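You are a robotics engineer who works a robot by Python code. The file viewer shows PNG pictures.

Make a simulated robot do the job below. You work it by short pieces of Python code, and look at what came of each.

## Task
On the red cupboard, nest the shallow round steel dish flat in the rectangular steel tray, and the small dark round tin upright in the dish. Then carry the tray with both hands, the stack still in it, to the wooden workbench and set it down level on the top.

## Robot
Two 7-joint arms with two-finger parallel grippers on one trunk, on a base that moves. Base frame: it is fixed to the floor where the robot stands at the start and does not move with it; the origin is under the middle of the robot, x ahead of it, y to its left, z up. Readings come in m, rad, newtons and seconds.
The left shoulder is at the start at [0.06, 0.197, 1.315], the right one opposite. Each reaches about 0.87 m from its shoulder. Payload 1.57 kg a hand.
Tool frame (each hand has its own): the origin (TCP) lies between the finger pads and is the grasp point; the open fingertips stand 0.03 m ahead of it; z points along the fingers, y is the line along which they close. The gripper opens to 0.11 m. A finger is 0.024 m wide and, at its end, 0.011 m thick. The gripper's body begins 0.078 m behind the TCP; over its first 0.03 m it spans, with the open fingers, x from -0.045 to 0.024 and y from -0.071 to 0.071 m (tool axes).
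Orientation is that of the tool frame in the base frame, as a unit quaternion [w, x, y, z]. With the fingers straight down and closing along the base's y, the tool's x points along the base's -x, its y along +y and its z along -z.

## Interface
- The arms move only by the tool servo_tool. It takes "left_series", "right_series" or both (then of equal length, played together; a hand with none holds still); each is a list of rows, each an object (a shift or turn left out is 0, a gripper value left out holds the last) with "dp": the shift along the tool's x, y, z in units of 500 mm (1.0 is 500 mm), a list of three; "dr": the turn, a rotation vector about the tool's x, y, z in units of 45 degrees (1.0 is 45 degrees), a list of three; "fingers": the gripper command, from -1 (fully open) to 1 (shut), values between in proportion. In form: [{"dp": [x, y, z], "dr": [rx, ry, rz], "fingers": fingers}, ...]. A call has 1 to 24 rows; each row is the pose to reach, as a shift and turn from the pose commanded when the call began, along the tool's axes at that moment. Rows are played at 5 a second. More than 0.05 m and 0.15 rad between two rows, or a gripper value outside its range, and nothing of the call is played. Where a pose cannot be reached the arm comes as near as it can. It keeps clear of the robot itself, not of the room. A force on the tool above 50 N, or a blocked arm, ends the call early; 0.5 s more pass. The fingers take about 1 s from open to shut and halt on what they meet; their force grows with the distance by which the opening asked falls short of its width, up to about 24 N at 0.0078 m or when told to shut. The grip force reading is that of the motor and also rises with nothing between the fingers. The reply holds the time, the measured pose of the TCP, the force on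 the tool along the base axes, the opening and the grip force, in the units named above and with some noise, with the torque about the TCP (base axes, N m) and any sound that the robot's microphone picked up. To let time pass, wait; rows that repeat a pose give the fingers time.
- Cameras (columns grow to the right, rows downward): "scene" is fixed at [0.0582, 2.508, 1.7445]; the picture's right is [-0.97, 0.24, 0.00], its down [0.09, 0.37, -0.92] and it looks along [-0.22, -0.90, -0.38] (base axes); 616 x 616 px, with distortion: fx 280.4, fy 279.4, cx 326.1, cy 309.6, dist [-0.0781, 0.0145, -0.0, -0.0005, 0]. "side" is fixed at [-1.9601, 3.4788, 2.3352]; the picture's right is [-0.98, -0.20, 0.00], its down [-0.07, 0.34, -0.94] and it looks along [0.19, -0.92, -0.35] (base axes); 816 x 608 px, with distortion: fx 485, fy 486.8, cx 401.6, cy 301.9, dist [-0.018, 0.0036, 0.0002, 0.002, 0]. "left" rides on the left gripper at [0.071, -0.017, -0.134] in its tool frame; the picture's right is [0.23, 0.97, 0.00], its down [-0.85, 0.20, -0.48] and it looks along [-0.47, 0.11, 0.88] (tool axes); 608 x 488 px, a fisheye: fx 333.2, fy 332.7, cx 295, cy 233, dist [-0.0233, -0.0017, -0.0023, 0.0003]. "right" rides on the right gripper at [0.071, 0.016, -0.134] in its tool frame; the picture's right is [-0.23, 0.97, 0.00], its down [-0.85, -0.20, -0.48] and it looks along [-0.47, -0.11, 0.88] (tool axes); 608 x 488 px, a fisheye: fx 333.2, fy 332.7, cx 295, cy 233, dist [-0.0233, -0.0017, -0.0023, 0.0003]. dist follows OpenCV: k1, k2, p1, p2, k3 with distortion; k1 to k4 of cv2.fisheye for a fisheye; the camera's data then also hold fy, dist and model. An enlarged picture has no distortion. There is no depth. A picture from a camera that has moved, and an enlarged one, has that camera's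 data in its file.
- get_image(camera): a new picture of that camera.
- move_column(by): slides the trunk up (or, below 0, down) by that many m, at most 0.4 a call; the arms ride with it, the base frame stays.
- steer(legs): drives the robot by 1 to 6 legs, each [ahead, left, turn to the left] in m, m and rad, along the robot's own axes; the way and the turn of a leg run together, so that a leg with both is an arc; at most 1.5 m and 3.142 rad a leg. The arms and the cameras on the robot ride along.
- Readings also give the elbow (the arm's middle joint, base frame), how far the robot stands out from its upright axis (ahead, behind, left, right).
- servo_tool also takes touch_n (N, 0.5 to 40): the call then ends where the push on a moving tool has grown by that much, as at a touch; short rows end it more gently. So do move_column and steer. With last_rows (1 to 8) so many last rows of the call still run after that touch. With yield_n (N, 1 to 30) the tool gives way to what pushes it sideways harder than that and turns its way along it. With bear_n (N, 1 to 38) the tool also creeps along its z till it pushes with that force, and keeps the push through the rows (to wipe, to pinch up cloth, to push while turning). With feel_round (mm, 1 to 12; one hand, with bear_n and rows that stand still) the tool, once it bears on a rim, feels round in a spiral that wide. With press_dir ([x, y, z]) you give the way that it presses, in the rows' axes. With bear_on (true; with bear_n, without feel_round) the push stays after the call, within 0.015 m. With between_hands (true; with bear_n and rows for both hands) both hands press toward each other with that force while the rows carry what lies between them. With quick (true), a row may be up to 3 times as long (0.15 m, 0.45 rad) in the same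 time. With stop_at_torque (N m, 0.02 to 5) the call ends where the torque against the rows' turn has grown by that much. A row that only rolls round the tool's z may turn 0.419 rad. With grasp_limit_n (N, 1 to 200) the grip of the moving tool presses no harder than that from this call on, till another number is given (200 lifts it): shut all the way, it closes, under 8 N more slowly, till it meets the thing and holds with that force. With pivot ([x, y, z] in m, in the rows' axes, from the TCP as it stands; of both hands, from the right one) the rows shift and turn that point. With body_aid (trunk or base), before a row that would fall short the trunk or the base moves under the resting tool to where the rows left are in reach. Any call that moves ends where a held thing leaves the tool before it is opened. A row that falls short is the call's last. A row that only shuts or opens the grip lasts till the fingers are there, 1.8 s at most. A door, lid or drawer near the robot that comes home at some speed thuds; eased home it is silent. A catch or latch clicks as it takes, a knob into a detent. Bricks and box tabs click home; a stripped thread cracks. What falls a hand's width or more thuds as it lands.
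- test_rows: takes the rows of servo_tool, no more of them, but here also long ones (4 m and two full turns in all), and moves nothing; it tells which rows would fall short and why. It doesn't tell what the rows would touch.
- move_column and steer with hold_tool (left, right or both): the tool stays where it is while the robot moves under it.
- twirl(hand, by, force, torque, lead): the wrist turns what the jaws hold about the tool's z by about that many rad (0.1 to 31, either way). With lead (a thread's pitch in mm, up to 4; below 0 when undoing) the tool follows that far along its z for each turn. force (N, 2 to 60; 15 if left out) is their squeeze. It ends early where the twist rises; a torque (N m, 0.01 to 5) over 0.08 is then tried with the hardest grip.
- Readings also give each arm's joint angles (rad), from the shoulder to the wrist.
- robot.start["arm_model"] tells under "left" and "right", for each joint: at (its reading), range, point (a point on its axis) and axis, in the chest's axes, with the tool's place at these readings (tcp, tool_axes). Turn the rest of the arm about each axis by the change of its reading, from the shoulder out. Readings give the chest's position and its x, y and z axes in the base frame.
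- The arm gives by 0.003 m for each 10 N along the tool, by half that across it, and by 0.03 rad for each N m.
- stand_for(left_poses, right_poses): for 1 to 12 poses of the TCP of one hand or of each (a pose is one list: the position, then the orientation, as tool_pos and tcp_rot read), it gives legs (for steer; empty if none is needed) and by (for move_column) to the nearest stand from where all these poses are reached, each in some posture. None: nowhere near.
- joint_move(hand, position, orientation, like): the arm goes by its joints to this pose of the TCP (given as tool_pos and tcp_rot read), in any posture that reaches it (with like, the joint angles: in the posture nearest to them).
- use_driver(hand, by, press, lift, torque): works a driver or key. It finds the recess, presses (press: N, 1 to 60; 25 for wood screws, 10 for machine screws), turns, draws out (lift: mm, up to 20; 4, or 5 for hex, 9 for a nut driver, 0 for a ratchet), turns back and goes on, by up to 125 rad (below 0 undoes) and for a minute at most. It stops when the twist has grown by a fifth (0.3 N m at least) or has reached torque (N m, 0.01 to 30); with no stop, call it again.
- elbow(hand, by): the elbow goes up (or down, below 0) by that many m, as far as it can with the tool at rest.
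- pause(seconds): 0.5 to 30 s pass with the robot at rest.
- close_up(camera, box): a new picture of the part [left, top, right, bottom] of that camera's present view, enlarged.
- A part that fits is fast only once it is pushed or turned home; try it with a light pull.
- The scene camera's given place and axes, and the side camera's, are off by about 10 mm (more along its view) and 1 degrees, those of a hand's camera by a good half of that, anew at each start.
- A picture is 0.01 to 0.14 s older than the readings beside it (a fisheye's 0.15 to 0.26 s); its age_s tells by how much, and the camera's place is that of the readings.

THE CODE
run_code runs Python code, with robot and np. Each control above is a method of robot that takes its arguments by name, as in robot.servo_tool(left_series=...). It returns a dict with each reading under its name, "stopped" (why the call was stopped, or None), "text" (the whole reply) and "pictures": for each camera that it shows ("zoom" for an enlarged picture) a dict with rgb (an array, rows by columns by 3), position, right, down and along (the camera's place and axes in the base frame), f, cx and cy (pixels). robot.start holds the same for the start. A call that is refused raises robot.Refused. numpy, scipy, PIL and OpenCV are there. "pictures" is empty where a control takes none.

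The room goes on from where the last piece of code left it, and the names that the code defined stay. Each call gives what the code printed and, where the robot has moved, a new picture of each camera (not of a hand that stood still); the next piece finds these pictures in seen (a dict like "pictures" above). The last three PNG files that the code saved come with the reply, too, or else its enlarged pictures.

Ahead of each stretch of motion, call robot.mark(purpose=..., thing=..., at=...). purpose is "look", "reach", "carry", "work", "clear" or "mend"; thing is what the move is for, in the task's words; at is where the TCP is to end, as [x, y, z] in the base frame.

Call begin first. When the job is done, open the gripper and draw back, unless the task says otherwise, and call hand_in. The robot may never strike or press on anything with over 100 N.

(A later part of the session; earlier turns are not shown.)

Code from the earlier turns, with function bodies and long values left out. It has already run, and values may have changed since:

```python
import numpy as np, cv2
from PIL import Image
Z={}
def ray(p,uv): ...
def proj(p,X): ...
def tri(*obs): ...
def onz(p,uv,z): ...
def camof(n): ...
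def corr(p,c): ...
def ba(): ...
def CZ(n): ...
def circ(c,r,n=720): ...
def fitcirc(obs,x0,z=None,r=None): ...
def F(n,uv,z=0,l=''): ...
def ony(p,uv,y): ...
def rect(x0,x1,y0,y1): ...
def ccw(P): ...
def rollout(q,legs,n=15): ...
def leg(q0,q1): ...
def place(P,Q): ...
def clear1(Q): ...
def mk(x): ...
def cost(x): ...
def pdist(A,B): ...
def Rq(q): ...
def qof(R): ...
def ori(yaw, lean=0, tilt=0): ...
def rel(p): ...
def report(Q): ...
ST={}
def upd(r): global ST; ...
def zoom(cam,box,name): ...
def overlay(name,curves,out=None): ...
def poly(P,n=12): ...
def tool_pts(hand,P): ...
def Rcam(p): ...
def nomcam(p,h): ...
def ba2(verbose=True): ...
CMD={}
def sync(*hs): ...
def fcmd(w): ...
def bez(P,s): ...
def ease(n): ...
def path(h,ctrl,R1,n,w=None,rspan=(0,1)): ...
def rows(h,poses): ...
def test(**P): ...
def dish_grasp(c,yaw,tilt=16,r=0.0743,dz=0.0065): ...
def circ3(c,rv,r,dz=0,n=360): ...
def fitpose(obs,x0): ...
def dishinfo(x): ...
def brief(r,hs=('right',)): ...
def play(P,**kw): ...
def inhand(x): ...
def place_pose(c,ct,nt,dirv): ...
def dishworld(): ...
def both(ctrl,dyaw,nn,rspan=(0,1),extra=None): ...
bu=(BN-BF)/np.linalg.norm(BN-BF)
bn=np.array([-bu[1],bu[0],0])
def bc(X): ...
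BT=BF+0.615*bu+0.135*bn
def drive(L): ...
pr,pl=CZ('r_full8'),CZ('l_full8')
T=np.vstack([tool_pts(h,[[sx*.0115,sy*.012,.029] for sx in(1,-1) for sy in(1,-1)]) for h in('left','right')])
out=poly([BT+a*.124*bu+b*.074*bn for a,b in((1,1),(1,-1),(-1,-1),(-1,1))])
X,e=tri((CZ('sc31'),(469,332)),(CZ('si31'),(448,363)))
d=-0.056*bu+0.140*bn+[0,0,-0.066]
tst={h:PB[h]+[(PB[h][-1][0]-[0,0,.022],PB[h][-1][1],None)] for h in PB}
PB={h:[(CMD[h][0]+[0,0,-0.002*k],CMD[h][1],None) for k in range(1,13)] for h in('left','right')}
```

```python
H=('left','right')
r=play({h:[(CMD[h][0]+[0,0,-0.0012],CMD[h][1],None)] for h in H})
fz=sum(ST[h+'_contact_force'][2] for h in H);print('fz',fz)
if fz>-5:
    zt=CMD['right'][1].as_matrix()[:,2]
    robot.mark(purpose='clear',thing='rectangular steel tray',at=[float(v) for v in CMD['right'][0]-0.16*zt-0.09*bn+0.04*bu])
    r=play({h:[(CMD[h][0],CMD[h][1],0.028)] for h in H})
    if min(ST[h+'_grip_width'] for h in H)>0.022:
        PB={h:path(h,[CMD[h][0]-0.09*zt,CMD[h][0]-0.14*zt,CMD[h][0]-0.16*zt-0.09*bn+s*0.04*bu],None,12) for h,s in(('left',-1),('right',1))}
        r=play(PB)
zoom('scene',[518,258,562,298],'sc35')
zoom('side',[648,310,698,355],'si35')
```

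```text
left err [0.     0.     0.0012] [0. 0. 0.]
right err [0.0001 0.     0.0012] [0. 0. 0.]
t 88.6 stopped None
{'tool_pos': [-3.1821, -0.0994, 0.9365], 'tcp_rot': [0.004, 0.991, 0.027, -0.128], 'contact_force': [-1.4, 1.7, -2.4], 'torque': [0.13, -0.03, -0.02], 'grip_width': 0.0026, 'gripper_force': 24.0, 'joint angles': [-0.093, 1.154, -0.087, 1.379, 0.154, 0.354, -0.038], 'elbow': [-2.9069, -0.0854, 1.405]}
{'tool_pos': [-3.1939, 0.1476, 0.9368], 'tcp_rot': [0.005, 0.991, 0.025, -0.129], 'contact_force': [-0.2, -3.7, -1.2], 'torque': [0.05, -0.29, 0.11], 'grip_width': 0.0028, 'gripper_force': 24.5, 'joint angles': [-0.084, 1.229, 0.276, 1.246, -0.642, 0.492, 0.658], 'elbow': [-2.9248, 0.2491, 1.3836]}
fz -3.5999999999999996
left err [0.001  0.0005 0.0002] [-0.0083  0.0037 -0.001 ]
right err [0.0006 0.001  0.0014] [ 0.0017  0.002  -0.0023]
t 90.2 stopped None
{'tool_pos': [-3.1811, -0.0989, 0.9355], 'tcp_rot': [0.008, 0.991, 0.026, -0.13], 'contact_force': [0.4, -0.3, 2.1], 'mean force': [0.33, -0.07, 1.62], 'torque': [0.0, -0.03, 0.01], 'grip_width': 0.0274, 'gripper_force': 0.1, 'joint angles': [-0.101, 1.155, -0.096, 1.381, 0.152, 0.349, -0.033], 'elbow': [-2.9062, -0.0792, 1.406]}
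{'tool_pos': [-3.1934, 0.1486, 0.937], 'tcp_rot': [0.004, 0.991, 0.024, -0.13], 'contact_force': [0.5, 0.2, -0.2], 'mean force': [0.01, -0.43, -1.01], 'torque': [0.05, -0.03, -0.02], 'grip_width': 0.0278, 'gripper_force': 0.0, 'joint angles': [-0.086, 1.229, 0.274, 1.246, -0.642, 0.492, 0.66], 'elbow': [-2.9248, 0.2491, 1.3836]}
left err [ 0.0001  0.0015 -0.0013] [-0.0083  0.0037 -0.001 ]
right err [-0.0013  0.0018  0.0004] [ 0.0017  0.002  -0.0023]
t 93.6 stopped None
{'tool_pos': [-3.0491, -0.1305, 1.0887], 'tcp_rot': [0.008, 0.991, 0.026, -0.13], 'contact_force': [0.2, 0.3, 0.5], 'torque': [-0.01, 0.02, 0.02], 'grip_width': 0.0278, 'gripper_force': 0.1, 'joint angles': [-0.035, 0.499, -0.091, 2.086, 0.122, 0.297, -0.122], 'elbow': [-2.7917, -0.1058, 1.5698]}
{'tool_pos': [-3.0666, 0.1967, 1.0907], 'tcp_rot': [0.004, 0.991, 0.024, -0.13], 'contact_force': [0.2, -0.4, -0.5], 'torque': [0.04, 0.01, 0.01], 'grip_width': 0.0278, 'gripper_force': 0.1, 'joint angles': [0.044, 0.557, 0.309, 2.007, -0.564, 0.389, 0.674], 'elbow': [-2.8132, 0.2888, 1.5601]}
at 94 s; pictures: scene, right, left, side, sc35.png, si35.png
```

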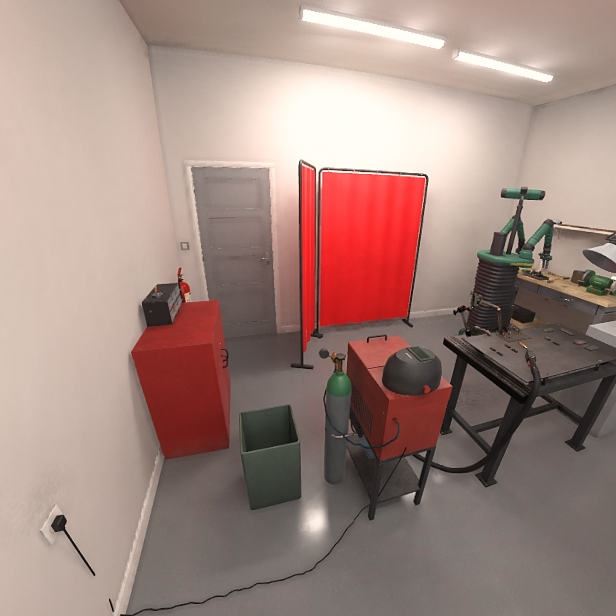

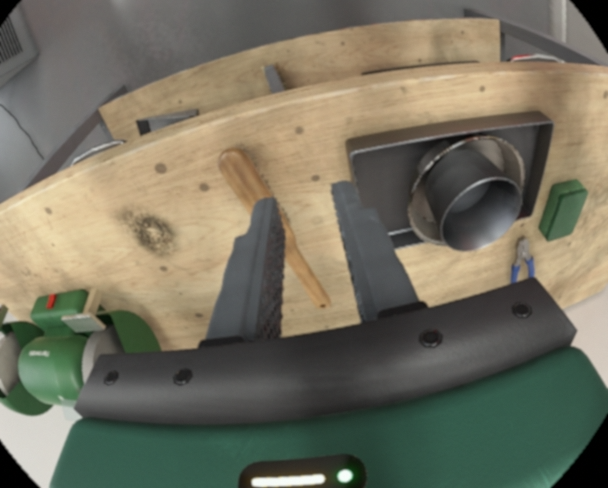

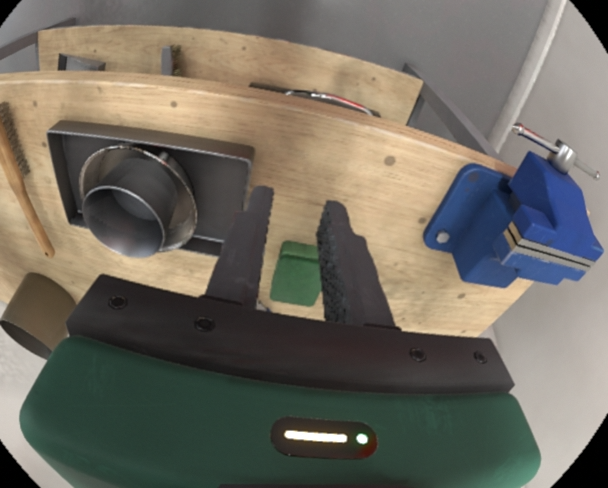

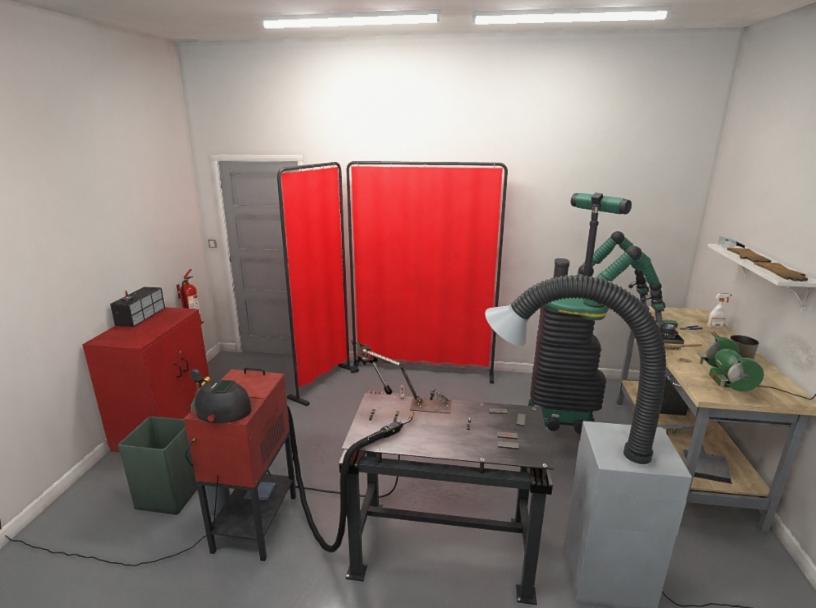

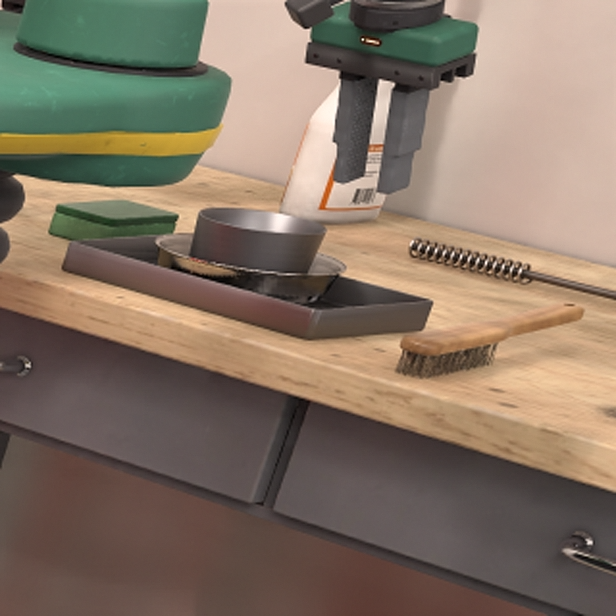

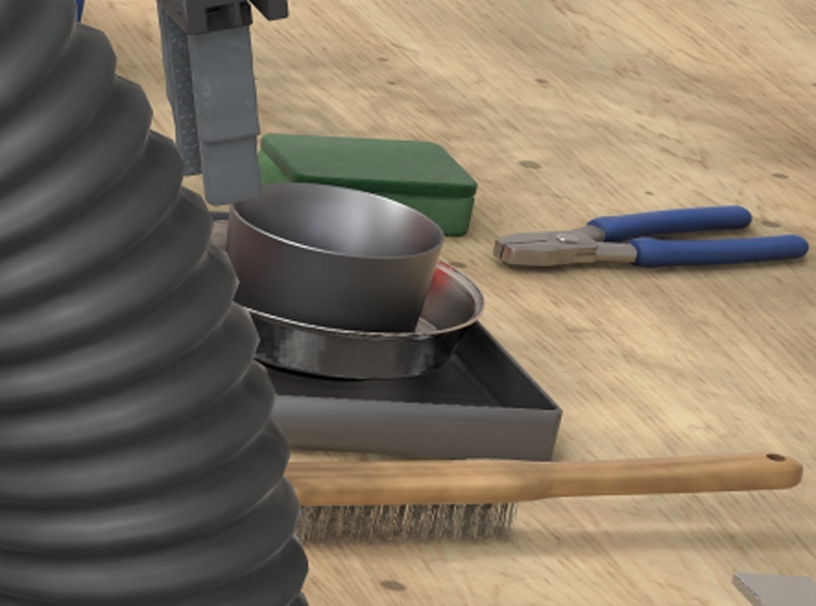

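```python
Z['r_full9']=seen['right'];Z['l_full9']=seen['left']
x,e=fitpose([(CZ('si35'),0.0498,0,[(229,207),(444,235),(305,183),(370,259),(290,244),(390,199)]),(CZ('sc35'),0.0498,0,[(198,213),(327,228),(250,208),(280,235)])],[-3.22,0.03,0.976,0,0]);print('tin',x,np.degrees(x[3:]),e)
print('tray near corners from edge',[bc(v)+[0,.018] for v in onz(CZ('r_full9'),[(352,153),(553,122)],0.927)])
a=Z['sc1']['rgb'];b=zoom('scene',[125,262,235,372],'sc36')['rgb']
Image.fromarray(np.hstack([a,b])).save('sc36.png')
zoom('left',[35,95,265,285],'l37')
```

```text
tin [-3.2094  0.0314  0.9759 -0.0072  0.0244] [-0.4107  1.3999] [-1.2 -0.9 -0.5 -0.5  1.3  0.3 -0.4 -0.7  0.2 -1.5]
tray near corners from edge [array([0.731, 0.057]), array([0.486, 0.058])]
at 94 s; pictures: sc36.png, l37.png
```

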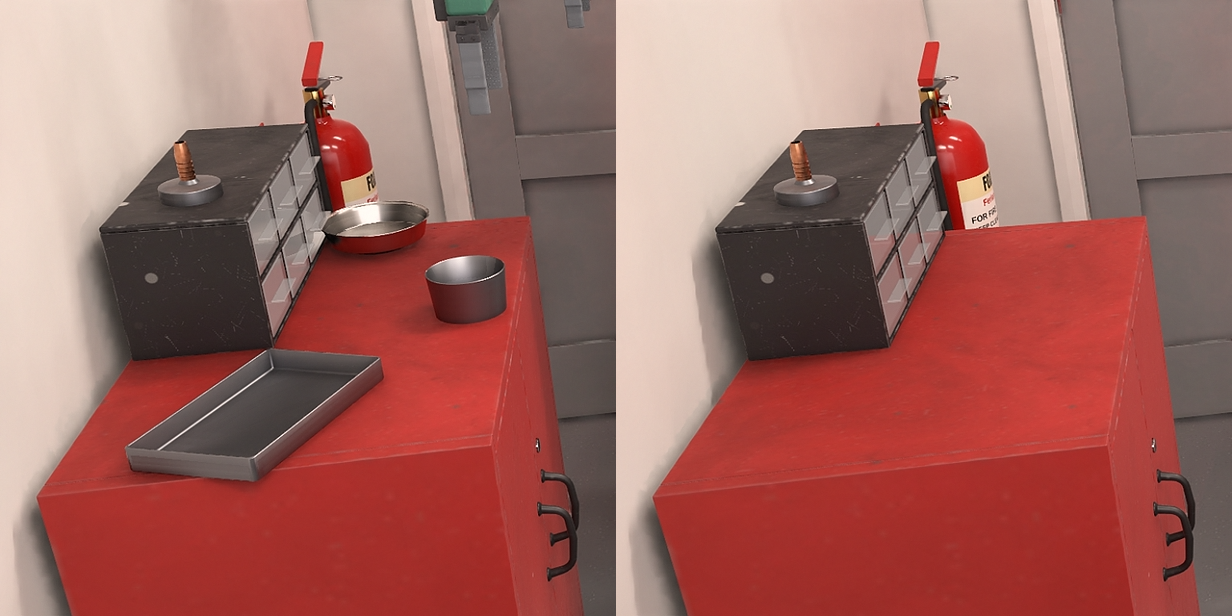

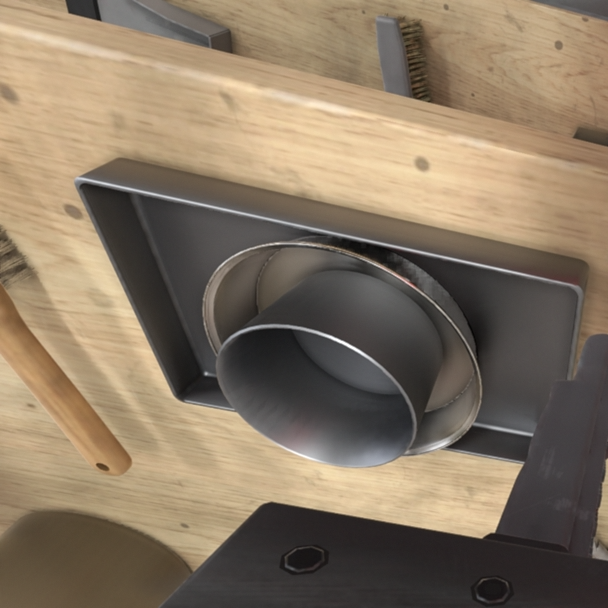

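Request:
hand_in()

```text
Handed in.
```

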